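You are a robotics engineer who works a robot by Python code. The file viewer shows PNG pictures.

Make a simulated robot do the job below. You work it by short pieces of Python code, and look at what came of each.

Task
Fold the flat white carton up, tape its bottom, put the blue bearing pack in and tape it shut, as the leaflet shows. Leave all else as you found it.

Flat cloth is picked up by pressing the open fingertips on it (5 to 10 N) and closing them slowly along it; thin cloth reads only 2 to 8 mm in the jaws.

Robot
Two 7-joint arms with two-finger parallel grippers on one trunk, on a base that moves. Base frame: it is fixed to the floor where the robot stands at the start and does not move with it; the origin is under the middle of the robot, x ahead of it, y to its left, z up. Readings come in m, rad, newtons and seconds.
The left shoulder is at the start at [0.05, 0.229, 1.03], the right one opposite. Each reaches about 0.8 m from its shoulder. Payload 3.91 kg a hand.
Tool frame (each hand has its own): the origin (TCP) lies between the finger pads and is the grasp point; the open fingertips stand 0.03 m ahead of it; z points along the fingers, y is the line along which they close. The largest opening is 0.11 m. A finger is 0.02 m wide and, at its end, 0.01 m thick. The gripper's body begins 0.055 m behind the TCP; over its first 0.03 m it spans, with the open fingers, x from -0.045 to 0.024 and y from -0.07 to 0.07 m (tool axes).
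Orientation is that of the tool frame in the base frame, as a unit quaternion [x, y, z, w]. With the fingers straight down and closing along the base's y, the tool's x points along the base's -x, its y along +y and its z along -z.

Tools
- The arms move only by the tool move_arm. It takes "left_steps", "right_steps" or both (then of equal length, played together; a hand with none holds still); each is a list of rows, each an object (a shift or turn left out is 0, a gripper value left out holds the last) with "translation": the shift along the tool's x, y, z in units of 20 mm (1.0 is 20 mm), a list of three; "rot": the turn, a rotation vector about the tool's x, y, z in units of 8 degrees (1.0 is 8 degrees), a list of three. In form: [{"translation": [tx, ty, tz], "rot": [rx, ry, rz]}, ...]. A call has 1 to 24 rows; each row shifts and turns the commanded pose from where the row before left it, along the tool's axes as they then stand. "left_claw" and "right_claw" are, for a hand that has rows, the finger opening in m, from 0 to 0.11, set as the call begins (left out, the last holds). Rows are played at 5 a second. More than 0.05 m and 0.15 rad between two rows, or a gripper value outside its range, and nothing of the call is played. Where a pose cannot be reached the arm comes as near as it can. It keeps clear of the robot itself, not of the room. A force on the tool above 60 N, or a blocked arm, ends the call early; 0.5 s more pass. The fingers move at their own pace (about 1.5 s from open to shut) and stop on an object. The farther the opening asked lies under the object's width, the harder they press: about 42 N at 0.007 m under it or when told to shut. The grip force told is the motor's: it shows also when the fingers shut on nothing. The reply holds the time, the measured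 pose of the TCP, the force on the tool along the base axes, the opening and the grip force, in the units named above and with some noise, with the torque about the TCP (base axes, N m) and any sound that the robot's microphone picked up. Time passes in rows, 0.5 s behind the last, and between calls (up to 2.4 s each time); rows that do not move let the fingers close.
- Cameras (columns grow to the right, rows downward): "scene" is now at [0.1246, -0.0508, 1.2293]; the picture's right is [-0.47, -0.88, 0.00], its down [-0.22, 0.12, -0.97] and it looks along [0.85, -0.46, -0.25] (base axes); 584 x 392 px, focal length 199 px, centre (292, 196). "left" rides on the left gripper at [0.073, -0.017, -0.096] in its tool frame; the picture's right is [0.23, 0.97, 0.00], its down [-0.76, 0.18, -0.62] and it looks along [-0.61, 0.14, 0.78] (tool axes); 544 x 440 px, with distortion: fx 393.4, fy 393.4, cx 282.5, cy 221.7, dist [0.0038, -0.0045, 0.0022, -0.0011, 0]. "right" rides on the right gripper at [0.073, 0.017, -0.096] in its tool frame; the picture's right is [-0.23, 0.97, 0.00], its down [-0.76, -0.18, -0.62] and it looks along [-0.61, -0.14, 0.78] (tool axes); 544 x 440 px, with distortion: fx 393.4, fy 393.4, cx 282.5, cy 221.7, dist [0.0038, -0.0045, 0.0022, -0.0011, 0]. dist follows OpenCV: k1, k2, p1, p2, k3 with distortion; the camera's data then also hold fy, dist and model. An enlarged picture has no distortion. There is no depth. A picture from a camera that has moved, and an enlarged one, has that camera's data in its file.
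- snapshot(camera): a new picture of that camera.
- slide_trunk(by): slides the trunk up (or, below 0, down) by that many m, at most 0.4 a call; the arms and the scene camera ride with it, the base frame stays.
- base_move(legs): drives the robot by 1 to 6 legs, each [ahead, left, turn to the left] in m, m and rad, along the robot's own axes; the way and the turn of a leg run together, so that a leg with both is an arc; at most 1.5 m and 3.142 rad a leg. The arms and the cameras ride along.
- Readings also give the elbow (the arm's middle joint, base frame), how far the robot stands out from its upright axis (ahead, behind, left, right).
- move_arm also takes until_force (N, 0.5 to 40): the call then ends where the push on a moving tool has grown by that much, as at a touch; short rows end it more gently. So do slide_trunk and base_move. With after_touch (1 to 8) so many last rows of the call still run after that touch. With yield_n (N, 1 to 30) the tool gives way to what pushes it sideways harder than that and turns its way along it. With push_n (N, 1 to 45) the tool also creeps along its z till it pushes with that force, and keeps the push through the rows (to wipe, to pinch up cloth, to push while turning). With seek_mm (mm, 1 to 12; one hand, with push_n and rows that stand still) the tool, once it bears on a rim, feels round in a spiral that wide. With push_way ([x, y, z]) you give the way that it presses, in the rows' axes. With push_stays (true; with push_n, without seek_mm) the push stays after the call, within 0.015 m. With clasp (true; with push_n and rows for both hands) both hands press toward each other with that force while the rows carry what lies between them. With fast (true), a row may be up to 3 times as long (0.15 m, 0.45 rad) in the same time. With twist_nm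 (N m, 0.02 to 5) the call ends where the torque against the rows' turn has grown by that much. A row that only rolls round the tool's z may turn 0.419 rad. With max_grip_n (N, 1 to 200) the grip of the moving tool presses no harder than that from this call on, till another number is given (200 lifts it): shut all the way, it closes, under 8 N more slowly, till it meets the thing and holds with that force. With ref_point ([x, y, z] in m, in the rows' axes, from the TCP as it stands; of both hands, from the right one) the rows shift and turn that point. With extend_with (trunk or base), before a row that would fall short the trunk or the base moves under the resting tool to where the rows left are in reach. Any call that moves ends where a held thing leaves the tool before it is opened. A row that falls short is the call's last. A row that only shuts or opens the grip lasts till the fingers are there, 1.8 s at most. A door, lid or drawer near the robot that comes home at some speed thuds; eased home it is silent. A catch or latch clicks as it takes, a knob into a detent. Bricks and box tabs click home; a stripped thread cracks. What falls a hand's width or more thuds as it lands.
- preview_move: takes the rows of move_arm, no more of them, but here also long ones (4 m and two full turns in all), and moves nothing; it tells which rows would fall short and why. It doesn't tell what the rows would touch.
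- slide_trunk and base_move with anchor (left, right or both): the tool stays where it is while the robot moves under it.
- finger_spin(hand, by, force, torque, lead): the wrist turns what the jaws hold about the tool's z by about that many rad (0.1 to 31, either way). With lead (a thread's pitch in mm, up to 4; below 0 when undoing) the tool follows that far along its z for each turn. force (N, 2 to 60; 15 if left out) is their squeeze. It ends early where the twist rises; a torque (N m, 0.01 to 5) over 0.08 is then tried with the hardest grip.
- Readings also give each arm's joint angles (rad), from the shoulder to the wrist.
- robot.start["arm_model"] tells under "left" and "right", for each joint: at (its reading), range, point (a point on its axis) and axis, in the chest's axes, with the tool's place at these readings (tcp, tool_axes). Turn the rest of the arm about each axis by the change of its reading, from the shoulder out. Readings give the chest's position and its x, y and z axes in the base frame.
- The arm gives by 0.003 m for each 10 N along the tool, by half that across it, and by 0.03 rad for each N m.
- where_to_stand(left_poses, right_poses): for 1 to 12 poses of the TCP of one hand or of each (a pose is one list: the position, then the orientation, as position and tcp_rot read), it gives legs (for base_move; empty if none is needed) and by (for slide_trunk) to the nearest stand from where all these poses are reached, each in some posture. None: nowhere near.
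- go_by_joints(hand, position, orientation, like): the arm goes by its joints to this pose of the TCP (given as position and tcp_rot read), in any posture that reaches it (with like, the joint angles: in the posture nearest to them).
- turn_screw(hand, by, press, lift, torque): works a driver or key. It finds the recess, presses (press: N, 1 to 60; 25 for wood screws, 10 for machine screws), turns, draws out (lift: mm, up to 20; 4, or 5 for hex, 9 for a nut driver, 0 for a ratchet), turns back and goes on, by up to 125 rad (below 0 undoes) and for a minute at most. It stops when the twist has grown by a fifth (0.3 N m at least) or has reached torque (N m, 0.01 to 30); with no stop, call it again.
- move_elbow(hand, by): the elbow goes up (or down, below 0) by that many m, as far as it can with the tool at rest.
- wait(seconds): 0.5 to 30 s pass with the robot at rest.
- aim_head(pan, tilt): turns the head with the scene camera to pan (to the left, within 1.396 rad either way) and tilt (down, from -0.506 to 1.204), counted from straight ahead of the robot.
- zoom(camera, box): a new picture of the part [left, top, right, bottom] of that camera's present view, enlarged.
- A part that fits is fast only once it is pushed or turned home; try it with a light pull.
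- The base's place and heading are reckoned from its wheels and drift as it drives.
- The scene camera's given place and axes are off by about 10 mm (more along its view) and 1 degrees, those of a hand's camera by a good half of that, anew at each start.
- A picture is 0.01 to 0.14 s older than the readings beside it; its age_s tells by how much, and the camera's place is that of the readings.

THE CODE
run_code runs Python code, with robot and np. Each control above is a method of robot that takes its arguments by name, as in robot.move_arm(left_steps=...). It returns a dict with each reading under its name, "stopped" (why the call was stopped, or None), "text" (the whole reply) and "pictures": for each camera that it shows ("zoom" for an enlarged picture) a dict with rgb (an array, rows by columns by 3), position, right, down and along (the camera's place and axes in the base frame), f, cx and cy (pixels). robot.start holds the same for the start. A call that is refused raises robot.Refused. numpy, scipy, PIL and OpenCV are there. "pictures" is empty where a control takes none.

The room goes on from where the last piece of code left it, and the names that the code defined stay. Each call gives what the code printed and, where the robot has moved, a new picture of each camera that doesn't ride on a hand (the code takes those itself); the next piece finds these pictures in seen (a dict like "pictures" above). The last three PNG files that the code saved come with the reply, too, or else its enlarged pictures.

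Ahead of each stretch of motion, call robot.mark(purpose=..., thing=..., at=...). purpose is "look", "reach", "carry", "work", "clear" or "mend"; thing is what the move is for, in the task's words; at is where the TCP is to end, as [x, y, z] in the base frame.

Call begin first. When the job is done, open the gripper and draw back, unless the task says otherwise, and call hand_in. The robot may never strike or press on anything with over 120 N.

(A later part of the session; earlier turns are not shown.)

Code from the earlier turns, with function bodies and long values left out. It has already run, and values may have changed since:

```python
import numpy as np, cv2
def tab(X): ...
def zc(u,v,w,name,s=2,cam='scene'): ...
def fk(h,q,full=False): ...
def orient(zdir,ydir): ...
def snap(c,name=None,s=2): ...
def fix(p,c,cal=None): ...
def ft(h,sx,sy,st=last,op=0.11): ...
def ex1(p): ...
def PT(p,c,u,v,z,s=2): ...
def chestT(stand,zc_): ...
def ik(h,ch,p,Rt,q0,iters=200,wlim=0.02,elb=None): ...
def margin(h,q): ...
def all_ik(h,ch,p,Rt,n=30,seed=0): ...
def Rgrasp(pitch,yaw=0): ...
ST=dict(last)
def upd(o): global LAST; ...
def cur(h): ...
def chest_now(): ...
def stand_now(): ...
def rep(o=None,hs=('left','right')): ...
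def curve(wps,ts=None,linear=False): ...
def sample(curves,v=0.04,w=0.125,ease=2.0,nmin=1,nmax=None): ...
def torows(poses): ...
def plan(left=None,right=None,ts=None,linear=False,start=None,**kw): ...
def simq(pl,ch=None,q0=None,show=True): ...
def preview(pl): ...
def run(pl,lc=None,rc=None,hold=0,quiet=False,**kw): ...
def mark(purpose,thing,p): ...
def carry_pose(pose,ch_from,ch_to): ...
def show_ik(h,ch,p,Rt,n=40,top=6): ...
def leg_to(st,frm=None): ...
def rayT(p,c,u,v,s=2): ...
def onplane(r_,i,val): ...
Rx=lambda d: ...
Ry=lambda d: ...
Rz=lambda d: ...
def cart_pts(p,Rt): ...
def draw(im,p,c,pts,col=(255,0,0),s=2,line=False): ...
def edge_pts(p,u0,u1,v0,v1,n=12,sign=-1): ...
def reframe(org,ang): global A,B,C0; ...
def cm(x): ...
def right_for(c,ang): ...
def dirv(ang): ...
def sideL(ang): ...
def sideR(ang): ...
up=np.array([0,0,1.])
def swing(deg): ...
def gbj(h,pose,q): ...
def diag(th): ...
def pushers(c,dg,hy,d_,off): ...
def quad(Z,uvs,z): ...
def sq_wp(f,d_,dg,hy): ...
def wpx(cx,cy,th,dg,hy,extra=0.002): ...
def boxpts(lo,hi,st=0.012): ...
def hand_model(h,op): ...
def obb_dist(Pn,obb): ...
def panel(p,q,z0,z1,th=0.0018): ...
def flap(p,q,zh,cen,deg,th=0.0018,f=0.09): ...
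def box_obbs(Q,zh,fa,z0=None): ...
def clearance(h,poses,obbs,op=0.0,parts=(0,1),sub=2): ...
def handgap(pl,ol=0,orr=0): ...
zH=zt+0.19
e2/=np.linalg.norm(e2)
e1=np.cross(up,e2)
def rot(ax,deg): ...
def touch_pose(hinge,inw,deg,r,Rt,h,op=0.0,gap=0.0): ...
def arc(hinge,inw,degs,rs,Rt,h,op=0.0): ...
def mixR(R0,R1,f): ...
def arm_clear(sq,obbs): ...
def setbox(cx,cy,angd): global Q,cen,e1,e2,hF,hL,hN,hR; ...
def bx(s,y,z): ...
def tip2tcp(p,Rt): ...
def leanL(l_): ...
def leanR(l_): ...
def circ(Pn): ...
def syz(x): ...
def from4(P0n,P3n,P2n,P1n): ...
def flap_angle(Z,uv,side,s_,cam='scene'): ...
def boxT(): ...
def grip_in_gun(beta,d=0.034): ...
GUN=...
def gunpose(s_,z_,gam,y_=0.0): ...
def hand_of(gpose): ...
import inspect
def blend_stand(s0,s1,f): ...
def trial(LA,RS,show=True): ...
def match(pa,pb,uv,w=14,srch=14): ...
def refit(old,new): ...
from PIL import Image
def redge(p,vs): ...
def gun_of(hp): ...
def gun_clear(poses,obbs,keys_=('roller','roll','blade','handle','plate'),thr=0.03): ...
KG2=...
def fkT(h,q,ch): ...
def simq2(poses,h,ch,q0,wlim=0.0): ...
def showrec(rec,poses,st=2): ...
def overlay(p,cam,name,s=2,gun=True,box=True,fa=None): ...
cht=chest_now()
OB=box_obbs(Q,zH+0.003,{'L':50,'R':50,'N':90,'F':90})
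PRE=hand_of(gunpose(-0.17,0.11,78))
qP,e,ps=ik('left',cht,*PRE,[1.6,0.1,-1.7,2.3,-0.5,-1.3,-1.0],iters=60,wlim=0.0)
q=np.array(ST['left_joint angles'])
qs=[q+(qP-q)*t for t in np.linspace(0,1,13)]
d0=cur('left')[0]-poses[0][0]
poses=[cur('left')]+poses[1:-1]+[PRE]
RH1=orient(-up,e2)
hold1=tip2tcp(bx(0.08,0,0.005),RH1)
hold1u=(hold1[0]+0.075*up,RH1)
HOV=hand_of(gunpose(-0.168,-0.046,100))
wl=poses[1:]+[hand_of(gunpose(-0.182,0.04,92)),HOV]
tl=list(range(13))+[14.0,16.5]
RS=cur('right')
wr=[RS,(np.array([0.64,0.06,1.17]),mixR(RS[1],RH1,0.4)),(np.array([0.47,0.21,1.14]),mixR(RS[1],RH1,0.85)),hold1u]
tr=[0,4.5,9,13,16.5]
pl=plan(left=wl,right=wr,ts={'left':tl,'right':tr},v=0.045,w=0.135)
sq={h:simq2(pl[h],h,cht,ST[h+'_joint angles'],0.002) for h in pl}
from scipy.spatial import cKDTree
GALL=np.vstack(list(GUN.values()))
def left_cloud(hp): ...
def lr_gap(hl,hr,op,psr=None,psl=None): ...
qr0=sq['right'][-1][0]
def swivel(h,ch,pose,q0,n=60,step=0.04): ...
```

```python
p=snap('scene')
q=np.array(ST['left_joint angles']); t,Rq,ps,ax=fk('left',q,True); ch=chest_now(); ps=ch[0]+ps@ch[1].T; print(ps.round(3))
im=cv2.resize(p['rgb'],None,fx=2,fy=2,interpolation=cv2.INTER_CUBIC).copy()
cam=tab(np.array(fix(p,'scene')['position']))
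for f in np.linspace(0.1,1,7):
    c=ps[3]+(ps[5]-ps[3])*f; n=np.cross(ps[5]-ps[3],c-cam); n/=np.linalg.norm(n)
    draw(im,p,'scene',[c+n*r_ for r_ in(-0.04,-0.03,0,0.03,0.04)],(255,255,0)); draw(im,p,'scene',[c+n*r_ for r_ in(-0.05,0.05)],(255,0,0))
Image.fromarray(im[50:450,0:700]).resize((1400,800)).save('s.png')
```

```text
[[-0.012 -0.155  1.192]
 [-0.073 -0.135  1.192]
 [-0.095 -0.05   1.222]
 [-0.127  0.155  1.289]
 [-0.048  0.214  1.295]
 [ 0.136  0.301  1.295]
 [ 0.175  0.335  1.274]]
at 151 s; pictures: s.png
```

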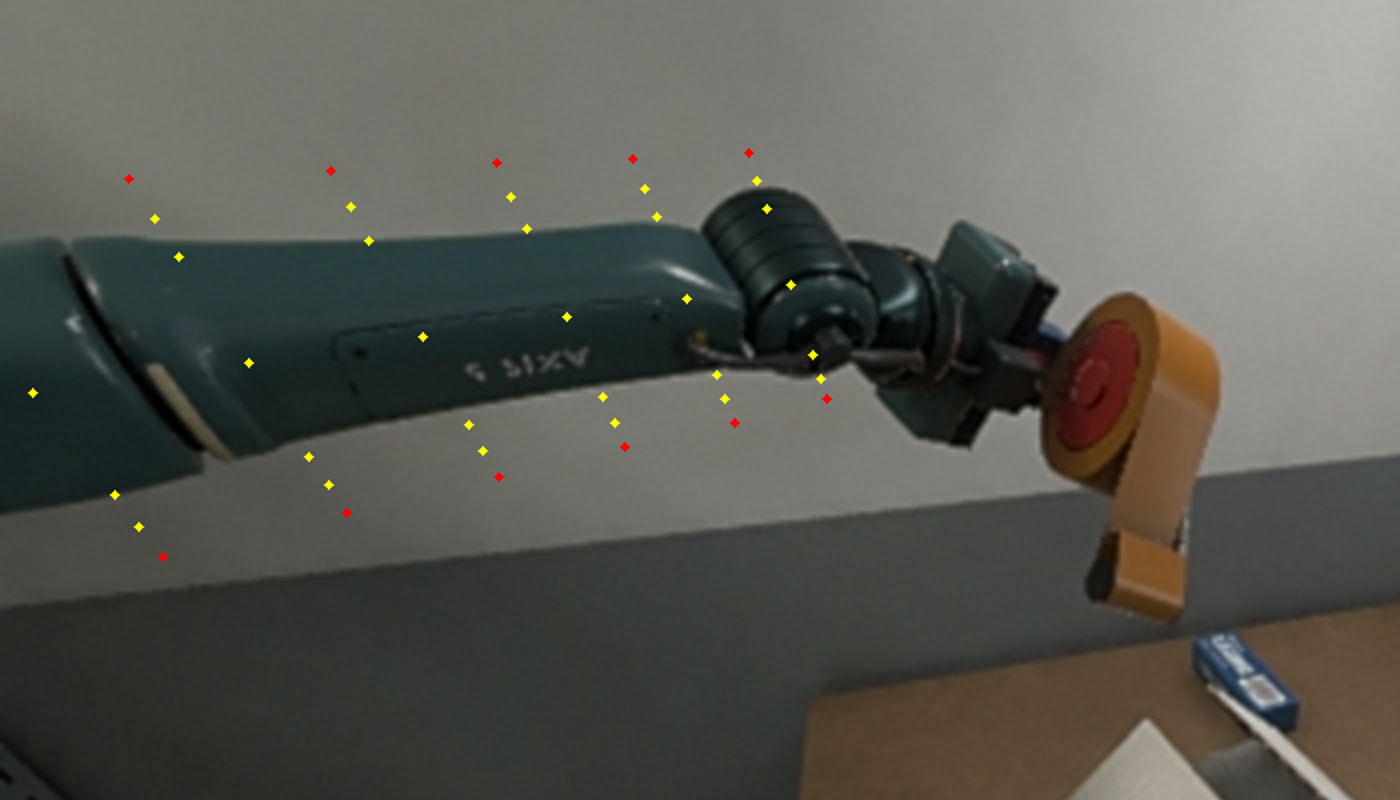

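```python
RAD=np.r_[np.linspace(0.05,0.052,10),0.06,0.06,0.06,0.055,np.linspace(0.042,0.033,9),0.04]
def armseg(ps): return np.vstack([np.linspace(ps[1],ps[3],12),np.linspace(ps[3],ps[5],12)])
def lr_gap(hl,hr,op,psr=None):
    Lc=left_cloud(hl); Rc=hr[0]+np.vstack(hand_model('right',op))@hr[1].T; T=cKDTree(Lc); d=T.query(Rc)[0].min()
    d2=9 if psr is None else (T.query(armseg(psr))[0]-RAD).min()
    return round(float(d),3),round(float(d2),3)
q=np.array(ST['left_joint angles']); cht=chest_now()
PRE=hand_of(gunpose(-0.165,0.105,80))
qP,e,ps=ik('left',cht,*PRE,[1.6,0.1,-1.7,2.3,-0.5,-1.3,-1.0],iters=60,wlim=0.0)
def smooth(t,a,b): u=np.clip((t-a)/(b-a),0,1); return u
for lead in (0.55,0.7):
    tt=np.linspace(0,1,15)
    qs=[q+(qP-q)*np.array([t,t,t,smooth(t,0,0.8),smooth(t,0.25,1),smooth(t,0,lead),smooth(t,0.15,1)]) for t in tt]
    poses=[fkT('left',x,cht) for x in qs]; poses[0]=cur('left')
    pl=plan(left=poses[1:]+[hand_of(gunpose(-0.175,0.035,90)),hand_of(gunpose(-0.165,-0.046,93))],ts=list(range(15))+[16,18.5],v=0.045,w=0.135)
    print('lead',lead,len(pl['left']),gun_clear(pl['left'],OB,thr=0.04))
    for wl_ in (0,0.004):
        rec=simq2(pl['left'],'left',cht,q,wl_); print(' wl',wl_); showrec(rec,pl['left'],4)
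```

```text
lead 0.55 30 {('roller', 'fL'): (0.034, 25), ('roller', 'wN'): (0.021, 29), ('roller', 'fN'): (0.028, 27), ('roller', 'fR'): (0.034, 25), ('roll', 'fL'): (0.034, 29), ('roll', 'fR'): (0.034, 29), ('plate', 'wN'): (0.021, 29), ('plate', 'fN'): (0.026, 28), ('plate', 'fR'): (0.031, 28)}
 wl 0
   [ 1.94  0.52 -1.83  1.39 -1.83  0.47  1.73] 0.0 elb [-0.13  0.16  1.29] tcp [0.27 0.42 1.22] roller [0.28 0.24 1.15]
   [ 1.87  0.5  -1.75  1.5  -1.81  0.18  1.67] 0.0 elb [-0.12  0.16  1.27] tcp [0.34 0.33 1.24] roller [0.31 0.16 1.16]
   [ 1.82  0.46 -1.71  1.65 -1.89 -0.19  1.52] 0.0 elb [-0.1   0.17  1.26] tcp [0.38 0.22 1.28] roller [0.32 0.09 1.14]
   [ 1.54  0.41 -1.41  1.81 -1.89 -0.41  1.12] 0.0 elb [-0.08  0.18  1.19] tcp [0.37 0.11 1.33] roller [0.36 0.02 1.16]
   [ 1.14  0.25 -1.08  2.01 -1.63 -0.53  0.4 ] 0.0 elb [-0.05  0.15  1.07] tcp [0.31 0.07 1.37] roller [ 0.39 -0.03  1.23]
   [ 1.11  0.19 -1.22  2.28 -0.83 -0.8  -0.78] 0.0 elb [-0.03  0.14  1.06] tcp [0.32 0.02 1.32] roller [ 0.4  -0.06  1.16]
   [ 1.32  0.18 -1.4   2.29 -0.48 -1.1  -1.25] 0.0 elb [-0.02  0.16  1.12] tcp [0.36 0.02 1.27] roller [ 0.38 -0.01  1.08]
   [ 1.12  0.17 -1.79  2.18 -1.02 -1.09 -1.23] 0.0 elb [-0.02  0.14  1.05] tcp [ 0.37 -0.02  1.13] roller [ 0.37 -0.01  0.94]
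   [ 1.1   0.18 -1.82  2.16 -1.06 -1.08 -1.2 ] 0.0 elb [-0.02  0.14  1.05] tcp [ 0.37 -0.02  1.12] roller [ 0.37 -0.    0.93]
 wl 0.004
   [ 1.93  0.53 -1.8   1.39 -1.84  0.48  1.73] 0.0 elb [-0.13  0.16  1.28] tcp [0.27 0.42 1.22] roller [0.28 0.24 1.15]
   [ 1.8   0.51 -1.64  1.5  -1.81  0.25  1.6 ] 0.0 elb [-0.12  0.17  1.25] tcp [0.34 0.33 1.24] roller [0.31 0.16 1.16]
   [ 1.43  0.42 -1.19  1.65 -1.31  0.22  0.61] 0.0 elb [-0.09  0.17  1.16] tcp [0.38 0.22 1.28] roller [0.32 0.09 1.14]
   [ 0.99  0.12 -0.76  1.81 -1.12  0.34 -0.08] 0.0 elb [-0.02  0.13  1.04] tcp [0.37 0.11 1.33] roller [0.36 0.02 1.16]
   [ 0.65 -0.2  -0.6   2.01 -1.08  0.22 -0.54] 0.0 elb [0.05 0.03 0.96] tcp [0.31 0.07 1.37] roller [ 0.39 -0.03  1.23]
   [ 0.99  0.15 -1.14  2.28 -0.79 -0.71 -0.91] 0.0 elb [-0.02  0.12  1.03] tcp [0.32 0.02 1.32] roller [ 0.4  -0.06  1.16]
   [ 1.22  0.16 -1.34  2.29 -0.47 -1.05 -1.35] 0.0 elb [-0.02  0.15  1.09] tcp [0.36 0.02 1.27] roller [ 0.38 -0.01  1.08]
   [ 0.97  0.2  -1.69  2.18 -1.05 -0.96 -1.31] 0.0 elb [-0.04  0.12  1.02] tcp [ 0.37 -0.02  1.13] roller [ 0.37 -0.01  0.94]
   [ 0.94  0.2  -1.7   2.16 -1.09 -0.94 -1.29] 0.0 elb [-0.04  0.11  1.01] tcp [ 0.37 -0.02  1.12] roller [ 0.37 -0.    0.93]
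lead 0.7 28 {('roller', 'fL'): (0.034, 23), ('roller', 'wN'): (0.021, 27), ('roller', 'fN'): (0.029, 25), ('roller', 'fR'): (0.034, 23), ('roll', 'fL'): (0.034, 27), ('roll', 'fR'): (0.034, 27), ('plate', 'wN'): (0.021, 27), ('plate', 'fN'): (0.026, 26), ('plate', 'fR'): (0.031, 26)}
 wl 0
   [ 1.94  0.52 -1.83  1.39 -1.83  0.47  1.73] 0.0 elb [-0.13  0.16  1.29] tcp [0.27 0.42 1.22] roller [0.28 0.24 1.15]
   [ 1.87  0.49 -1.75  1.53 -1.82  0.2   1.68] 0.0 elb [-0.11  0.16  1.27] tcp [0.35 0.32 1.23] roller [0.31 0.15 1.15]
   [ 1.77  0.45 -1.65  1.69 -1.98 -0.09  1.49] 0.0 elb [-0.1   0.17  1.25] tcp [0.39 0.2  1.26] roller [0.32 0.08 1.12]
   [ 1.29  0.32 -1.18  1.89 -2.06 -0.12  1.04] 0.0 elb [-0.06  0.17  1.12] tcp [0.38 0.08 1.31] roller [ 0.36 -0.01  1.14]
   [ 0.54 -0.22 -0.71  2.15 -2.42  0.22  0.55] 0.0 elb [ 0.05 -0.    0.94] tcp [0.33 0.04 1.35] roller [ 0.4  -0.05  1.2 ]
   [ 0.2  -0.39 -0.8   2.3  -2.85  0.61  0.3 ] 0.017 elb [ 0.07 -0.11  0.92] tcp [0.34 0.02 1.3 ] roller [ 0.39 -0.03  1.12]
   [-0.11 -0.36 -0.93  2.28 -2.85  0.55 -0.32] 0.0 elb [ 0.04 -0.19  0.91] tcp [ 0.37 -0.02  1.21] roller [ 0.38 -0.02  1.02]
   [-0.06 -0.07 -0.96  2.16 -2.7   0.19 -0.37] 0.0 elb [-0.04 -0.15  0.88] tcp [ 0.37 -0.02  1.12] roller [ 0.37 -0.    0.93]
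 wl 0.004
   [ 1.93  0.53 -1.8   1.39 -1.84  0.48  1.73] 0.0 elb [-0.13  0.16  1.28] tcp [0.27 0.42 1.22] roller [0.28 0.24 1.15]
   [ 1.79  0.5  -1.64  1.53 -1.82  0.26  1.61] 0.0 elb [-0.12  0.17  1.25] tcp [0.35 0.32 1.23] roller [0.31 0.15 1.15]
   [ 1.85  0.44 -1.76  1.69 -1.73 -0.17  1.32] 0.0 elb [-0.1   0.16  1.27] tcp [0.39 0.2  1.26] roller [0.32 0.08 1.12]
   [ 1.54  0.38 -1.44  1.89 -1.62 -0.36  0.77] 0.0 elb [-0.08  0.18  1.18] tcp [0.38 0.08 1.31] roller [ 0.36 -0.01  1.14]
   [ 1.28  0.28 -1.29  2.15 -1.14 -0.74 -0.17] 0.0 elb [-0.05  0.16  1.11] tcp [0.33 0.04 1.35] roller [ 0.4  -0.05  1.2 ]
   [ 1.37  0.23 -1.43  2.3  -0.66 -1.06 -0.88] 0.0 elb [-0.03  0.17  1.13] tcp [0.34 0.02 1.3 ] roller [ 0.39 -0.03  1.12]
   [ 1.36  0.11 -1.69  2.28 -0.7  -1.22 -1.24] 0.0 elb [0.   0.16 1.12] tcp [ 0.37 -0.02  1.21] roller [ 0.38 -0.02  1.02]
   [ 1.16  0.16 -1.86  2.16 -1.04 -1.13 -1.17] 0.0 elb [-0.02  0.14  1.06] tcp [ 0.37 -0.02  1.12] roller [ 0.37 -0.    0.93]
at 151 s; pictures: none, as the robot has not moved
```

```python
HOV=hand_of(gunpose(-0.165,-0.046,93))
for k1,k2 in (((0.0,0.135,45),(-0.09,0.115,62)),((-0.03,0.13,42),(-0.11,0.11,60))):
    wl=[hand_of(gunpose(*k1)),hand_of(gunpose(*k2)),hand_of(gunpose(-0.168,0.075,80)),hand_of(gunpose(-0.175,0.01,90)),HOV]
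    pl=plan(left=wl,ts=[0,6,9,12,14,16],v=0.045,w=0.135)
    print(k1,len(pl['left']),gun_clear(pl['left'],OB,thr=0.04))
    for wl_ in (0,0.002,0.006):
        rec=simq2(pl['left'],'left',cht,q,wl_); print(' wl',wl_); showrec(rec,pl['left'],4)
```

```text
(0.0, 0.135, 45) 17 {('roller', 'fL'): (0.028, 11), ('roller', 'wN'): (0.021, 16), ('roller', 'fN'): (0.031, 14), ('roller', 'fR'): (0.028, 11), ('roll', 'fL'): (0.034, 16), ('roll', 'fR'): (0.034, 16), ('plate', 'wN'): (0.021, 16), ('plate', 'fN'): (0.026, 15), ('plate', 'fR'): (0.031, 16)}
 wl 0
   [ 1.94  0.52 -1.83  1.39 -1.83  0.47  1.73] 0.0 elb [-0.13  0.16  1.29] tcp [0.27 0.42 1.22] roller [0.28 0.24 1.15]
   [ 1.56  0.63 -1.42  1.7  -2.85  0.47  2.3 ] 0.0 elb [-0.15  0.17  1.19] tcp [0.29 0.35 1.24] roller [0.31 0.2  1.12]
   [ 0.6  -0.07 -0.52  2.09 -2.85  0.72  0.88] 0.0012 elb [0.02 0.03 0.95] tcp [0.32 0.19 1.26] roller [0.35 0.1  1.09]
   [-0.02 -0.39 -0.84  2.29 -2.85  0.69 -0.09] 0.0336 elb [ 0.05 -0.17  0.91] tcp [0.36 0.02 1.24] roller [ 0.37 -0.01  1.05]
   [-0.05 -0.06 -0.96  2.16 -2.72  0.19 -0.35] 0.0 elb [-0.04 -0.15  0.88] tcp [ 0.37 -0.02  1.12] roller [ 0.37 -0.    0.93]
   [-0.05 -0.06 -0.96  2.16 -2.72  0.19 -0.35] 0.0 elb [-0.04 -0.15  0.88] tcp [ 0.37 -0.02  1.12] roller [ 0.37 -0.    0.93]
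 wl 0.002
   [ 1.94  0.52 -1.81  1.39 -1.84  0.48  1.73] 0.0 elb [-0.13  0.16  1.29] tcp [0.27 0.42 1.22] roller [0.28 0.24 1.15]
   [ 1.52  0.62 -1.36  1.7  -2.81  0.48  2.22] 0.0 elb [-0.15  0.17  1.18] tcp [0.29 0.35 1.24] roller [0.31 0.2  1.12]
   [ 0.6  -0.08 -0.52  2.09 -2.85  0.72  0.88] 0.001 elb [0.02 0.03 0.95] tcp [0.32 0.19 1.26] roller [0.35 0.1  1.09]
   [-0.02 -0.39 -0.84  2.29 -2.85  0.69 -0.09] 0.0336 elb [ 0.05 -0.17  0.91] tcp [0.36 0.02 1.24] roller [ 0.37 -0.01  1.05]
   [-0.08 -0.08 -0.95  2.16 -2.6   0.21 -0.48] 0.0 elb [-0.04 -0.16  0.88] tcp [ 0.37 -0.02  1.12] roller [ 0.37 -0.    0.93]
   [-0.08 -0.08 -0.95  2.16 -2.6   0.21 -0.48] 0.0 elb [-0.04 -0.16  0.88] tcp [ 0.37 -0.02  1.12] roller [ 0.37 -0.    0.93]
 wl 0.006
   [ 1.92  0.53 -1.79  1.39 -1.85  0.49  1.72] 0.0 elb [-0.13  0.16  1.28] tcp [0.27 0.42 1.22] roller [0.28 0.24 1.15]
   [ 1.43  0.6  -1.24  1.7  -2.74  0.51  2.06] 0.0 elb [-0.15  0.17  1.16] tcp [0.29 0.35 1.24] roller [0.31 0.2  1.12]
   [ 0.6  -0.08 -0.51  2.09 -2.85  0.72  0.88] 0.0007 elb [0.02 0.03 0.95] tcp [0.32 0.19 1.26] roller [0.35 0.1  1.09]
   [-0.02 -0.39 -0.84  2.29 -2.85  0.69 -0.09] 0.0336 elb [ 0.05 -0.17  0.91] tcp [0.36 0.02 1.24] roller [ 0.37 -0.01  1.05]
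   [-0.12 -0.11 -0.92  2.16 -2.44  0.24 -0.68] 0.0 elb [-0.03 -0.17  0.89] tcp [ 0.37 -0.02  1.12] roller [ 0.37 -0.    0.93]
   [-0.12 -0.11 -0.92  2.16 -2.44  0.24 -0.68] 0.0 elb [-0.03 -0.17  0.89] tcp [ 0.37 -0.02  1.12] roller [ 0.37 -0.    0.93]
(-0.03, 0.13, 42) 17 {('roller', 'fL'): (0.03, 11), ('roller', 'wN'): (0.021, 16), ('roller', 'fN'): (0.031, 14), ('roller', 'fR'): (0.03, 11), ('roll', 'fL'): (0.034, 16), ('roll', 'fR'): (0.034, 16), ('plate', 'wN'): (0.021, 16), ('plate', 'fN'): (0.026, 15), ('plate', 'fR'): (0.031, 16)}
 wl 0
   [ 1.94  0.52 -1.83  1.39 -1.83  0.47  1.73] 0.0 elb [-0.13  0.16  1.29] tcp [0.27 0.42 1.22] roller [0.28 0.24 1.15]
   [ 1.51  0.62 -1.37  1.77 -2.85  0.54  2.29] 0.0005 elb [-0.15  0.17  1.18] tcp [0.29 0.34 1.23] roller [0.31 0.18 1.12]
   [ 0.47 -0.23 -0.48  2.13 -2.85  0.79  0.72] 0.0026 elb [ 0.05 -0.01  0.93] tcp [0.33 0.18 1.25] roller [0.36 0.07 1.09]
   [-0.04 -0.39 -0.85  2.29 -2.85  0.68 -0.13] 0.0317 elb [ 0.05 -0.17  0.91] tcp [0.36 0.02 1.24] roller [ 0.37 -0.01  1.05]
   [-0.05 -0.06 -0.96  2.16 -2.73  0.19 -0.34] 0.0 elb [-0.04 -0.15  0.88] tcp [ 0.37 -0.02  1.12] roller [ 0.37 -0.    0.93]
   [-0.05 -0.06 -0.96  2.16 -2.73  0.19 -0.34] 0.0 elb [-0.04 -0.15  0.88] tcp [ 0.37 -0.02  1.12] roller [ 0.37 -0.    0.93]
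 wl 0.002
   [ 1.94  0.52 -1.81  1.39 -1.84  0.48  1.73] 0.0 elb [-0.13  0.16  1.29] tcp [0.27 0.42 1.22] roller [0.28 0.24 1.15]
   [ 1.5   0.62 -1.36  1.77 -2.85  0.54  2.27] 0.0 elb [-0.15  0.17  1.18] tcp [0.29 0.34 1.23] roller [0.31 0.18 1.12]
   [ 0.47 -0.24 -0.47  2.13 -2.85  0.79  0.72] 0.0024 elb [ 0.05 -0.01  0.93] tcp [0.33 0.18 1.25] roller [0.36 0.07 1.09]
   [-0.04 -0.39 -0.85  2.29 -2.85  0.68 -0.13] 0.0317 elb [ 0.05 -0.17  0.91] tcp [0.36 0.02 1.24] roller [ 0.37 -0.01  1.05]
   [-0.08 -0.08 -0.95  2.16 -2.6   0.21 -0.48] 0.0 elb [-0.04 -0.16  0.88] tcp [ 0.37 -0.02  1.12] roller [ 0.37 -0.    0.93]
   [-0.08 -0.08 -0.95  2.16 -2.6   0.21 -0.48] 0.0 elb [-0.04 -0.16  0.88] tcp [ 0.37 -0.02  1.12] roller [ 0.37 -0.    0.93]
 wl 0.006
   [ 1.92  0.53 -1.79  1.39 -1.85  0.49  1.72] 0.0 elb [-0.13  0.16  1.28] tcp [0.27 0.42 1.22] roller [0.28 0.24 1.15]
   [ 1.41  0.6  -1.24  1.77 -2.79  0.57  2.13] 0.0 elb [-0.15  0.16  1.15] tcp [0.29 0.34 1.23] roller [0.31 0.18 1.12]
   [ 0.47 -0.24 -0.47  2.13 -2.85  0.79  0.72] 0.0022 elb [ 0.05 -0.01  0.93] tcp [0.33 0.18 1.25] roller [0.36 0.07 1.09]
   [-0.04 -0.39 -0.85  2.29 -2.85  0.68 -0.13] 0.0317 elb [ 0.05 -0.17  0.91] tcp [0.36 0.02 1.24] roller [ 0.37 -0.01  1.05]
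   [-0.12 -0.11 -0.92  2.16 -2.43  0.24 -0.69] 0.0 elb [-0.03 -0.17  0.89] tcp [ 0.37 -0.02  1.12] roller [ 0.37 -0.    0.93]
   [-0.12 -0.11 -0.92  2.16 -2.43  0.24 -0.69] 0.0 elb [-0.03 -0.17  0.89] tcp [ 0.37 -0.02  1.12] roller [ 0.37 -0.    0.93]
at 151 s; pictures: none, as the robot has not moved
```

```python
for km in ((0.0,0.14,55),(-0.02,0.14,62),(0.03,0.14,60)):
    qM,e,ps=ik('left',cht,*hand_of(gunpose(*km)),[1.9,0.6,-1.9,1.9,-1.3,-0.7,0.6],iters=60,wlim=0.0); print(km,qM.round(2),e)
    tt=np.linspace(0,1,8)
    poses=[fkT('left',q+(qM-q)*np.array([t,t,t,t,smooth(t,0.4,1),smooth(t,0,0.85),smooth(t,0.3,1)]),cht) for t in tt]
    wl=poses[1:]+[hand_of(gunpose(-0.10,0.118,70)),hand_of(gunpose(-0.168,0.075,83)),hand_of(gunpose(-0.175,0.01,90)),HOV]
    pl=plan(left=wl,ts=list(np.linspace(0,9,8))+[11.5,14,16,18],v=0.045,w=0.135)
    print(len(pl['left']),gun_clear(pl['left'],OB,thr=0.03))
    for wl_ in (0,0.004):
        rec=simq2(pl['left'],'left',cht,q,wl_); print(' wl',wl_); showrec(rec,pl['left'],4)
```

```text
(0.0, 0.14, 55) [ 1.98  0.55 -1.98  1.92 -0.57 -0.79  0.08] 8.99276340800947e-06
24 {('roller', 'wN'): (0.021, 23), ('plate', 'wN'): (0.021, 23), ('plate', 'fN'): (0.026, 22)}
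 wl 0
   [ 1.94  0.52 -1.83  1.39 -1.83  0.47  1.73] 0.0 elb [-0.13  0.16  1.29] tcp [0.27 0.42 1.22] roller [0.28 0.24 1.15]
   [ 1.89  0.54 -1.77  1.52 -1.78  0.15  1.61] 0.0 elb [-0.13  0.16  1.27] tcp [0.32 0.34 1.25] roller [0.29 0.17 1.15]
   [ 1.63  0.58 -1.47  1.69 -1.89 -0.05  1.27] 0.0 elb [-0.14  0.17  1.21] tcp [0.34 0.25 1.28] roller [0.31 0.14 1.13]
   [ 0.87  0.19 -0.57  1.88 -2.63  0.45  1.12] 0.0 elb [-0.04  0.11  1.01] tcp [0.31 0.26 1.3 ] roller [0.35 0.15 1.14]
   [ 0.49 -0.26 -0.54  2.18 -2.85  0.78  0.51] 0.0018 elb [ 0.06 -0.02  0.94] tcp [0.34 0.14 1.27] roller [0.36 0.07 1.09]
   [-0.11 -0.37 -0.92  2.28 -2.85  0.55 -0.28] 0.0 elb [ 0.04 -0.19  0.91] tcp [ 0.37 -0.01  1.21] roller [ 0.38 -0.02  1.01]
   [-0.05 -0.06 -0.96  2.16 -2.72  0.19 -0.35] 0.0 elb [-0.04 -0.15  0.88] tcp [ 0.37 -0.02  1.12] roller [ 0.37 -0.    0.93]
 wl 0.004
   [ 1.93  0.53 -1.8   1.39 -1.84  0.48  1.73] 0.0 elb [-0.13  0.16  1.28] tcp [0.27 0.42 1.22] roller [0.28 0.24 1.15]
   [ 1.8   0.55 -1.65  1.52 -1.77  0.22  1.53] 0.0 elb [-0.13  0.16  1.25] tcp [0.32 0.34 1.25] roller [0.29 0.17 1.15]
   [ 1.75  0.58 -1.62  1.69 -1.62 -0.14  1.08] 0.0 elb [-0.14  0.17  1.24] tcp [0.34 0.25 1.28] roller [0.31 0.14 1.13]
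   [ 1.77  0.6  -1.71  1.88 -0.72 -0.64  0.08] 0.0 elb [-0.15  0.16  1.24] tcp [0.31 0.26 1.3 ] roller [0.35 0.15 1.14]
   [ 1.84  0.45 -1.79  2.18 -0.45 -1.03 -0.46] 0.0 elb [-0.1   0.17  1.26] tcp [0.34 0.14 1.27] roller [0.36 0.07 1.09]
   [ 1.7   0.05 -1.9   2.28 -0.62 -1.44 -0.91] 0.0 elb [0.02 0.16 1.23] tcp [ 0.37 -0.01  1.21] roller [ 0.38 -0.02  1.01]
   [ 1.44  0.05 -2.06  2.16 -0.94 -1.4  -0.99] 0.0 elb [0.02 0.16 1.14] tcp [ 0.37 -0.02  1.12] roller [ 0.37 -0.    0.93]
(-0.02, 0.14, 62) [ 2.02  0.52 -1.98  2.01 -0.54 -0.87 -0.05] 1.3050193835700334e-07
25 {('roller', 'wN'): (0.021, 24), ('plate', 'wN'): (0.021, 24), ('plate', 'fN'): (0.026, 23)}
 wl 0
   [ 1.94  0.52 -1.83  1.39 -1.83  0.47  1.73] 0.0 elb [-0.13  0.16  1.29] tcp [0.27 0.42 1.22] roller [0.28 0.24 1.15]
   [ 1.89  0.54 -1.76  1.52 -1.79  0.18  1.63] 0.0 elb [-0.13  0.16  1.28] tcp [0.32 0.34 1.25] roller [0.3  0.17 1.16]
   [ 1.83  0.55 -1.7   1.68 -1.86 -0.12  1.37] 0.0 elb [-0.13  0.16  1.26] tcp [0.35 0.24 1.28] roller [0.3  0.13 1.13]
   [ 0.94  0.22 -0.64  1.89 -2.41  0.34  0.99] 0.0 elb [-0.05  0.13  1.02] tcp [0.32 0.21 1.32] roller [0.35 0.12 1.16]
   [ 0.65 -0.05 -0.56  2.11 -2.85  0.7   0.79] 0.0004 elb [0.01 0.05 0.96] tcp [0.33 0.17 1.28] roller [0.35 0.1  1.1 ]
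   [-0.03 -0.39 -0.86  2.3  -2.85  0.69 -0.15] 0.0324 elb [ 0.05 -0.17  0.91] tcp [0.36 0.01 1.24] roller [ 0.37 -0.01  1.05]
   [-0.05 -0.06 -0.96  2.16 -2.73  0.19 -0.34] 0.0 elb [-0.04 -0.15  0.88] tcp [ 0.37 -0.02  1.12] roller [ 0.37 -0.    0.93]
   [-0.05 -0.06 -0.96  2.16 -2.73  0.19 -0.34] 0.0 elb [-0.04 -0.15  0.88] tcp [ 0.37 -0.02  1.12] roller [ 0.37 -0.    0.93]
 wl 0.004
   [ 1.93  0.53 -1.8   1.39 -1.84  0.48  1.73] 0.0 elb [-0.13  0.16  1.28] tcp [0.27 0.42 1.22] roller [0.28 0.24 1.15]
   [ 1.81  0.55 -1.65  1.52 -1.79  0.25  1.55] 0.0 elb [-0.13  0.16  1.26] tcp [0.32 0.34 1.25] roller [0.3  0.17 1.16]
   [ 1.54  0.54 -1.31  1.68 -1.37  0.16  0.65] 0.0 elb [-0.13  0.17  1.19] tcp [0.35 0.24 1.28] roller [0.3  0.13 1.13]
   [ 1.68  0.58 -1.56  1.89 -0.93 -0.53  0.16] 0.0 elb [-0.14  0.17  1.22] tcp [0.32 0.21 1.32] roller [0.35 0.12 1.16]
   [ 1.79  0.52 -1.74  2.11 -0.48 -0.9  -0.42] 0.0 elb [-0.12  0.17  1.25] tcp [0.33 0.17 1.28] roller [0.35 0.1  1.1 ]
   [ 1.73  0.14 -1.79  2.29 -0.52 -1.36 -0.87] 0.0 elb [-0.    0.16  1.24] tcp [0.36 0.01 1.24] roller [ 0.37 -0.01  1.05]
   [ 1.4   0.07 -2.03  2.16 -0.96 -1.36 -1.02] 0.0 elb [0.02 0.16 1.13] tcp [ 0.37 -0.02  1.12] roller [ 0.37 -0.    0.93]
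   [ 1.4   0.07 -2.03  2.16 -0.96 -1.36 -1.02] 0.0 elb [0.02 0.16 1.13] tcp [ 0.37 -0.02  1.12] roller [ 0.37 -0.    0.93]
(0.03, 0.14, 60) [ 1.97  0.56 -1.98  1.86 -0.67 -0.73  0.1 ] 5.183259277299347e-07
24 {('roller', 'wN'): (0.021, 23), ('plate', 'wN'): (0.021, 23), ('plate', 'fN'): (0.026, 22)}
 wl 0
   [ 1.94  0.52 -1.83  1.39 -1.83  0.47  1.73] 0.0 elb [-0.13  0.16  1.29] tcp [0.27 0.42 1.22] roller [0.28 0.24 1.15]
   [ 1.88  0.55 -1.77  1.51 -1.78  0.15  1.61] 0.0 elb [-0.13  0.16  1.27] tcp [0.32 0.35 1.25] roller [0.29 0.18 1.15]
   [ 1.66  0.58 -1.5   1.66 -1.95 -0.06  1.31] 0.0 elb [-0.14  0.17  1.22] tcp [0.34 0.27 1.28] roller [0.3  0.15 1.13]
   [ 0.92  0.25 -0.61  1.83 -2.6   0.41  1.06] 0.0 elb [-0.06  0.12  1.02] tcp [0.31 0.27 1.29] roller [0.34 0.18 1.13]
   [ 0.48 -0.27 -0.54  2.18 -2.85  0.78  0.49] 0.0019 elb [ 0.06 -0.02  0.94] tcp [0.34 0.14 1.27] roller [0.36 0.07 1.09]
   [-0.11 -0.36 -0.92  2.28 -2.85  0.54 -0.28] 0.0 elb [ 0.04 -0.19  0.91] tcp [ 0.37 -0.01  1.2 ] roller [ 0.38 -0.02  1.01]
   [-0.05 -0.06 -0.96  2.16 -2.72  0.19 -0.34] 0.0 elb [-0.04 -0.15  0.88] tcp [ 0.37 -0.02  1.12] roller [ 0.37 -0.    0.93]
 wl 0.004
   [ 1.93  0.53 -1.8   1.39 -1.84  0.48  1.73] 0.0 elb [-0.13  0.16  1.28] tcp [0.27 0.42 1.22] roller [0.28 0.24 1.15]
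   [ 1.8   0.56 -1.65  1.51 -1.77  0.22  1.53] 0.0 elb [-0.13  0.16  1.25] tcp [0.32 0.35 1.25] roller [0.29 0.18 1.15]
   [ 1.77  0.58 -1.65  1.66 -1.66 -0.15  1.1 ] 0.0 elb [-0.14  0.16  1.24] tcp [0.34 0.27 1.28] roller [0.3  0.15 1.13]
   [ 1.76  0.61 -1.71  1.83 -0.76 -0.59  0.03] 0.0 elb [-0.15  0.16  1.24] tcp [0.31 0.27 1.29] roller [0.34 0.18 1.13]
   [ 1.83  0.44 -1.77  2.18 -0.45 -1.03 -0.49] 0.0 elb [-0.1   0.17  1.26] tcp [0.34 0.14 1.27] roller [0.36 0.07 1.09]
   [ 1.68  0.05 -1.89  2.28 -0.63 -1.43 -0.92] 0.0 elb [0.02 0.16 1.22] tcp [ 0.37 -0.01  1.2 ] roller [ 0.38 -0.02  1.01]
   [ 1.42  0.05 -2.05  2.16 -0.95 -1.38 -1.  ] 0.0 elb [0.02 0.16 1.14] tcp [ 0.37 -0.02  1.12] roller [ 0.37 -0.    0.93]
at 151 s; pictures: none, as the robot has not moved
```

```python
km=(0.0,0.14,55)
qM,e,ps=ik('left',cht,*hand_of(gunpose(*km)),[1.9,0.6,-1.9,1.9,-1.3,-0.7,0.6],iters=60,wlim=0.0)
tt=np.linspace(0,1,11)
poses=[fkT('left',q+(qM-q)*np.array([t,t,t,smooth(t,0,0.8),smooth(t,0.45,1),smooth(t,0,0.65),smooth(t,0.4,1)]),cht) for t in tt]
pl=plan(left=poses[1:],v=0.04,w=0.125)
print(len(pl['left']),gun_clear(pl['left'],OB,thr=0.08))
ok=True
for wl_ in (0,0.004):
    rec=simq2(pl['left'],'left',cht,q,wl_); print(' wl',wl_); showrec(rec,pl['left'],3); ok&=rec[-1][0][5]<0
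r_=preview(pl)
if ok and 'every row' in r_['text']:
    mark('carry','tape gun',HOV[0]); o=run(pl)
```

```text
19 {('roller', 'fL'): (0.07, 18), ('roller', 'fR'): (0.07, 18), ('plate', 'fR'): (0.076, 18)}
 wl 0
   [ 1.94  0.52 -1.83  1.39 -1.83  0.47  1.73] 0.0 elb [-0.13  0.16  1.29] tcp [0.27 0.42 1.22] roller [0.28 0.24 1.15]
   [ 1.9   0.54 -1.77  1.47 -1.83  0.28  1.68] 0.0 elb [-0.13  0.16  1.28] tcp [0.31 0.37 1.24] roller [0.29 0.2  1.15]
   [ 2.02  0.51 -1.96  1.59 -1.69 -0.17  1.65] 0.0 elb [-0.13  0.15  1.31] tcp [0.34 0.29 1.26] roller [0.3  0.14 1.16]
   [ 1.94  0.54 -1.87  1.71 -1.74 -0.41  1.51] 0.0 elb [-0.13  0.16  1.29] tcp [0.34 0.22 1.29] roller [0.3  0.09 1.16]
   [ 1.73  0.59 -1.64  1.84 -1.43 -0.54  0.93] 0.0 elb [-0.14  0.16  1.23] tcp [0.32 0.19 1.33] roller [0.33 0.07 1.18]
   [ 1.78  0.59 -1.73  1.93 -0.82 -0.65  0.22] 0.0 elb [-0.14  0.16  1.25] tcp [0.32 0.23 1.3 ] roller [0.35 0.11 1.14]
   [ 1.89  0.58 -1.87  1.92 -0.55 -0.74 -0.03] 0.0 elb [-0.14  0.16  1.27] tcp [0.31 0.26 1.27] roller [0.34 0.16 1.11]
   [ 1.89  0.58 -1.87  1.92 -0.55 -0.74 -0.03] 0.0 elb [-0.14  0.16  1.27] tcp [0.31 0.26 1.27] roller [0.34 0.16 1.11]
 wl 0.004
   [ 1.93  0.53 -1.8   1.39 -1.84  0.48  1.73] 0.0 elb [-0.13  0.16  1.28] tcp [0.27 0.42 1.22] roller [0.28 0.24 1.15]
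   [ 1.84  0.55 -1.68  1.47 -1.85  0.33  1.63] 0.0 elb [-0.13  0.16  1.26] tcp [0.31 0.37 1.24] roller [0.29 0.2  1.15]
   [ 1.68  0.56 -1.48  1.59 -1.41  0.15  1.07] 0.0 elb [-0.13  0.17  1.22] tcp [0.34 0.29 1.26] roller [0.3  0.14 1.16]
   [ 1.28  0.46 -1.    1.71 -1.17  0.27  0.47] 0.0 elb [-0.11  0.17  1.12] tcp [0.34 0.22 1.29] roller [0.3  0.09 1.16]
   [ 1.1   0.39 -0.85  1.84 -1.19  0.08  0.24] 0.0 elb [-0.09  0.15  1.07] tcp [0.32 0.19 1.33] roller [0.33 0.07 1.18]
   [ 1.55  0.6  -1.46  1.93 -0.73 -0.52 -0.03] 0.0 elb [-0.14  0.17  1.19] tcp [0.32 0.23 1.3 ] roller [0.35 0.11 1.14]
   [ 1.67  0.61 -1.61  1.92 -0.47 -0.65 -0.29] 0.0 elb [-0.15  0.17  1.22] tcp [0.31 0.26 1.27] roller [0.34 0.16 1.11]
   [ 1.67  0.61 -1.61  1.92 -0.47 -0.65 -0.29] 0.0 elb [-0.15  0.17  1.22] tcp [0.31 0.26 1.27] roller [0.34 0.16 1.11]
preview: every row is in reach
t 155.0 stopped: None
left [0.3099 0.2629 1.2721] z [0.829 0.47  0.305] y [ 0.143 -0.704  0.696] F [-0.3  0.1 -4.4] M [ 0.26  0.1  -0.03] open 0.0219 41.8
   q [1.674, 0.609, -1.621, 1.918, -0.482, -0.641, -0.271] elbow [-0.145  0.164  1.22 ]
   | left joints allow a turn about the tool's z of: [3.665, -5.061]
   | stops so far: 2, the hardest at 66 N
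   left off target [-0.6  2.   0.4] mm [ 0.2  0.  -0.3] deg
at 155 s; pictures: scene
```

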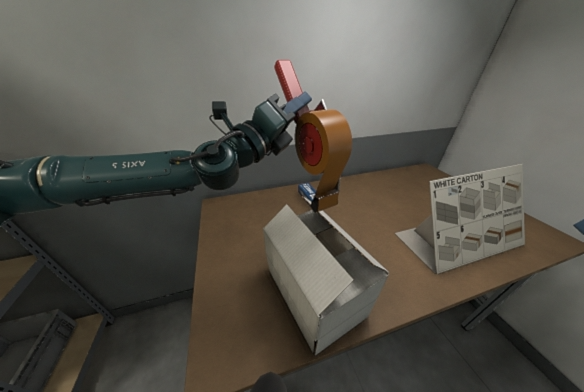

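```python
cht=chest_now()
hold1=tip2tcp(bx(0.085,0,0.005),RH1); hold1u=(hold1[0]+0.075*up,RH1)
HOV=hand_of(gunpose(-0.162,-0.046,93))
wl=[hand_of(gunpose(-0.10,0.118,70)),hand_of(gunpose(-0.166,0.075,83)),hand_of(gunpose(-0.170,0.01,90)),HOV]
RS=cur('right')
wr=[(np.array([0.65,0.06,1.17]),mixR(RS[1],RH1,0.35)),(np.array([0.48,0.22,1.14]),mixR(RS[1],RH1,0.8)),hold1u]
pl=plan(left=wl,right=wr,ts={'left':[0,3.5,6.5,9.5,13],'right':[0,4.3,9,13]},v=0.042,w=0.125)
sq={h:simq2(pl[h],h,cht,ST[h+'_joint angles'],0.003) for h in pl}
print(len(pl['left']),[(round(max(r_[1] for r_ in sq[h]),4),round(min(margin(h,r_[0]).min() for r_ in sq[h]),2)) for h in sq])
print(arm_clear(sq,OB),gun_clear(pl['left'],OB,thr=0.03),clearance('right',pl['right'],OB,0.06),clearance('left',pl['left'],OB,0.022))
print([lr_gap(a,b,0.06,r_[2]) for a,b,r_ in list(zip(pl['left'],pl['right'],sq['right']))[::2]])
print(sq['left'][-1][0].round(2),sq['right'][-1][0].round(2),sq['right'][-1][2][3])
r_=preview(pl)
```

```text
18 [(np.float64(0.0), np.float64(0.22)), (np.float64(0.0), np.float64(0.08))]
{} {('roller', 'wN'): (0.018, 17), ('roller', 'fN'): (0.027, 13), ('plate', 'wN'): (0.018, 17), ('plate', 'fN'): (0.023, 16), ('plate', 'fR'): (0.028, 16)} {'fL': (0.019, 17.0), 'fR': (0.019, 17.0)} {'fL': (0.024, 17.0)}
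[(0.377, 0.36), (0.329, 0.324), (0.238, 0.252), (0.181, 0.181), (0.147, 0.116), (0.144, 0.083), (0.156, 0.077), (0.162, 0.082), (0.158, 0.051)]
[ 1.3   0.13 -1.96  2.16 -1.   -1.25 -1.08] [ 1.75  0.22 -1.6   1.23 -1.41  1.64  0.5 ] [ 0.5016 -0.0004  1.2451]
preview: every row is in reach
at 155 s; pictures: scene
```

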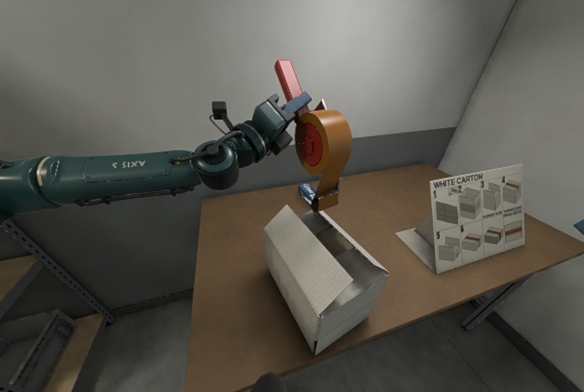

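```python
mark('carry','tape gun',HOV[0])
o=run(pl,rc=0.06)
pR=snap('right','r.png',2); overlay(pR,'right','r.png')
Z=zc(345,260,220,'z1.png',2); overlay(Z,'scene','z1.png')
```

```text
t 159.1 stopped: None
left [ 0.3678 -0.0175  1.118 ] z [0.874 0.236 0.425] y [ 0.205 -0.972  0.118] F [ 0.1  0.2 -3.4] M [0.14 0.04 0.04] open 0.0219 42.1
   q [1.569, -0.04, -2.161, 2.15, -0.874, -1.532, -0.883] elbow [0.047 0.152 1.184]
right [0.3206 0.2396 1.0811] z [-0.004  0.    -1.   ] y [ 0.98   0.2   -0.004] F [ 0.3 -0.3  0.1] M [-0.   -0.03  0.01] open 0.0603 0.0
   q [1.667, 0.223, -1.47, 1.239, -1.522, 1.714, 0.515] elbow [0.503 0.002 1.225]
   | left joints allow a turn about the tool's z of: [1.92, -5.061]
   | right joints allow a turn about the tool's z of: [2.443, -3.491]
   | stops so far: 2, the hardest at 66 N
   left off target [ 0.1 -2.  -0.6] mm [-0.4 -0.3  0.2] deg
   right off target [-1.9 -0.5  2.1] mm [ 0.   0.2 -0.2] deg
at 159 s; pictures: scene, r.png, z1.png
```

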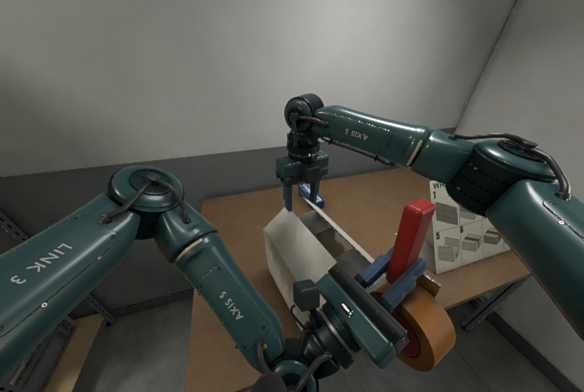

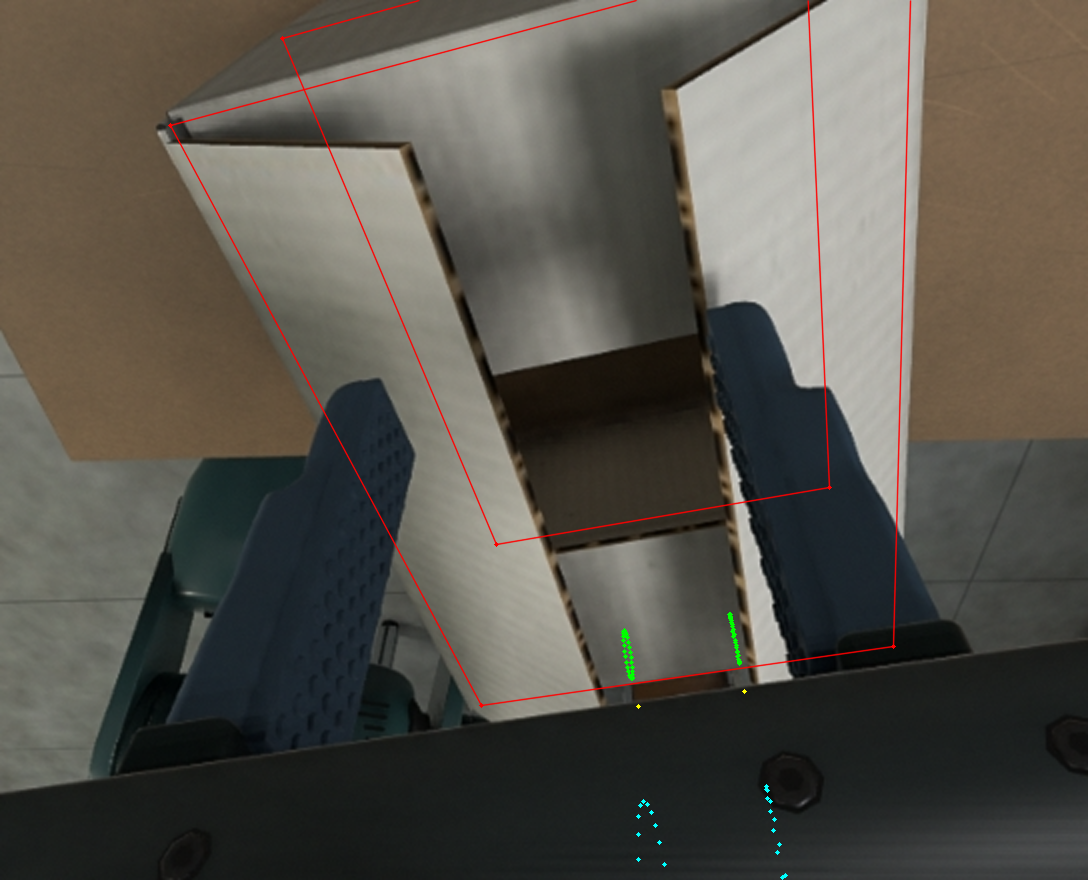

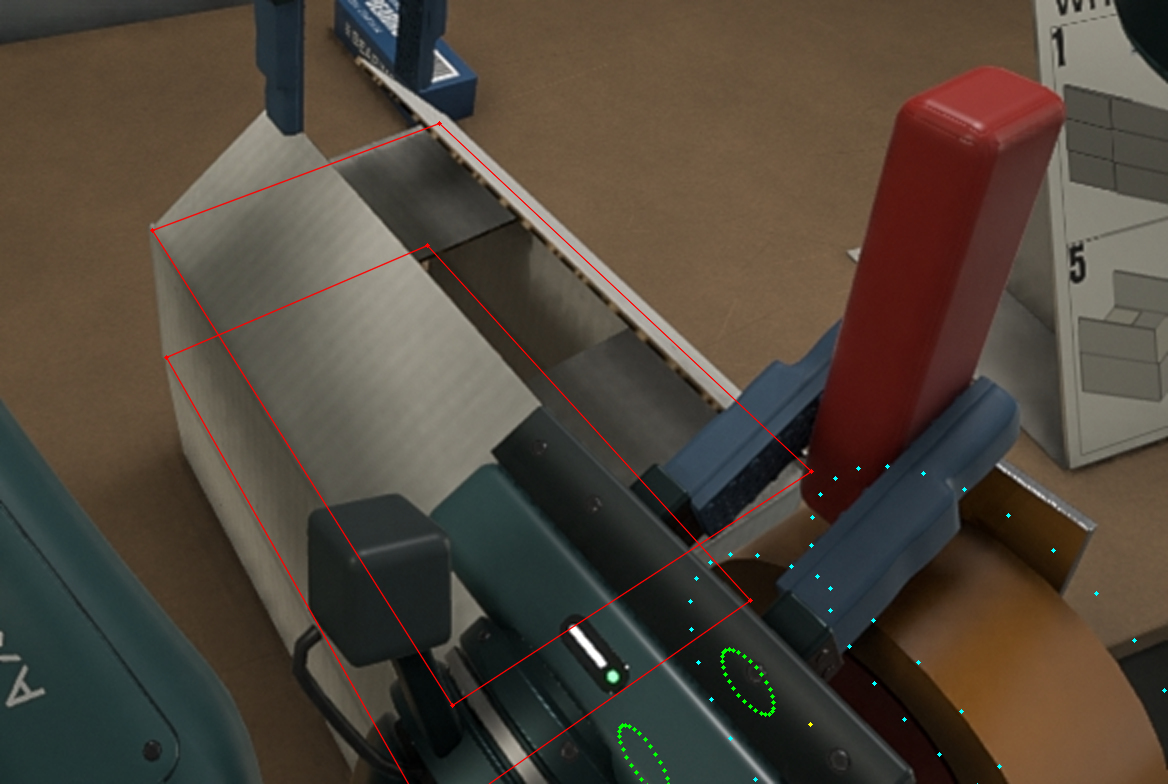

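```python
for nm,uv,z in (('FL',(165,122),zH+0.002),('Ledge',(380,545),zH+0.003),('Redge',(925,20),zH+0.003),('Redge2',(906,500),zH+0.003),('Fedge',(400,50),zH+0.001),('Fedge2',(580,5),zH+0.001),('Nedge',(680,679),zH+0.001),('Fflap',(600,353),zH),('Nflap',(640,533),zH)):
    X=PT(pR,'right',*uv,z); print(nm,syz(X).round(4))
for uv in((632,692),(728,680)):
    r_=rayT(pR,'right',*uv); print(r_)
Z=zc(340,335,110,'z1.png',2,'right'); overlay(Z,'right','z1.png')
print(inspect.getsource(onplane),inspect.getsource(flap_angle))
```

```text
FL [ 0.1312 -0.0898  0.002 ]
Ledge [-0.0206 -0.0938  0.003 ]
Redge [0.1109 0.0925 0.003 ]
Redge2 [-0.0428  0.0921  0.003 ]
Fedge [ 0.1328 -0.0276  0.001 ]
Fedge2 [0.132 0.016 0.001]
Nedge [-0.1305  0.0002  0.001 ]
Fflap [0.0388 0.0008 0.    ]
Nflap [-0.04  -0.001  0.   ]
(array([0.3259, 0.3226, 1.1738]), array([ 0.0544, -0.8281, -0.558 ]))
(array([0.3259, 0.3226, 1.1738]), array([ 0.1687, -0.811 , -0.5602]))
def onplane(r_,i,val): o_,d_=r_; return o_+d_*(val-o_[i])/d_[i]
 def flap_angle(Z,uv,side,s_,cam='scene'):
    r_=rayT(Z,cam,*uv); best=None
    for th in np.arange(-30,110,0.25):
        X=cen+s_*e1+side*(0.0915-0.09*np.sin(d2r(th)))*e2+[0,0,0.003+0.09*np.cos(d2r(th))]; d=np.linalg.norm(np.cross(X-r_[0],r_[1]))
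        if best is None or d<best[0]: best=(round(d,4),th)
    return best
at 159 s; pictures: z1.png
```

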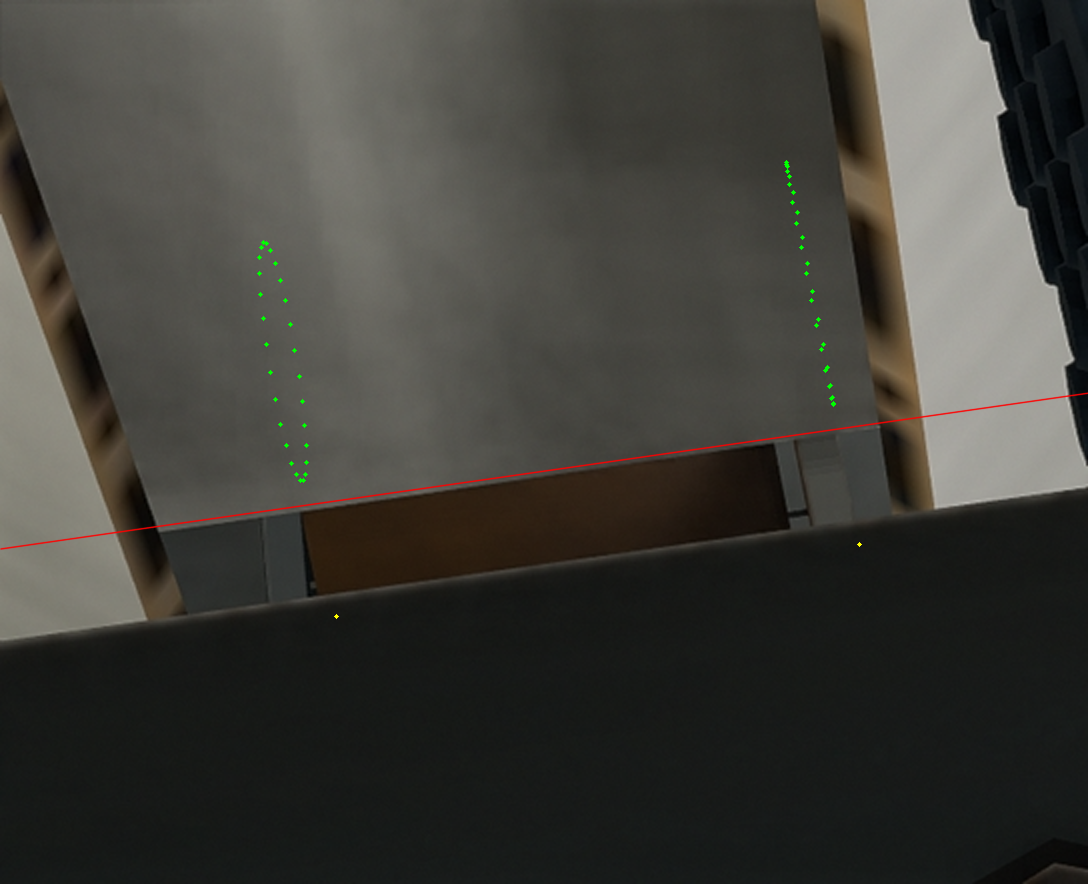

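```python
def at_s(r_,s_): o_,d_=r_; t=(s_-syz(o_)[0])/(d_@e1); return syz(o_+t*d_)
print([at_s(rayT(Z,'right',*uv),-0.166).round(4) for uv in((303,513),(773,444))], syz(gun_of(cur('left'))[0]))
c_=bx(0.0005,-0.0005,0); setbox(c_[0],c_[1],11.7)
hold1=tip2tcp(bx(0.085,0,0.0045),RH1)
pl=plan(right=[(hold1[0]+0.002*up,RH1)],v=0.016,ease=1.5)
mark('work','long flaps',hold1[0])
o=run(pl,hold=2); print(syz(cur('right')[0]))
pR=snap('right','r.png',2)
```

```text
[array([-0.166 , -0.026 , -0.0241]), array([-0.166 ,  0.0206, -0.0243])] [-0.1656  0.0002 -0.0422]
t 161.0 stopped: None
right [0.3226 0.2402 1.0095] z [ 0.004  0.004 -1.   ] y [0.979 0.204 0.005] F [-0.4 -0.7  9.5] M [-0.03  0.05  0.02] open 0.0598 0.1
   q [1.557, 0.236, -1.532, 1.264, -1.6, 1.602, 0.517] elbow [0.506 0.004 1.19 ]
   | left_mean force: [0.07, 0.03, -3.92]
   | right_mean force: [-0.67, -0.39, 9.48]
   | right joints allow a turn about the tool's z of: [2.443, -3.491]
   | stops so far: 2, the hardest at 66 N
   right off target [ 0.7 -0.2  4. ] mm [ 0.2 -0.3  0.1] deg
[0.0847 0.0006 0.0405]
at 161 s; pictures: scene, r.png
```

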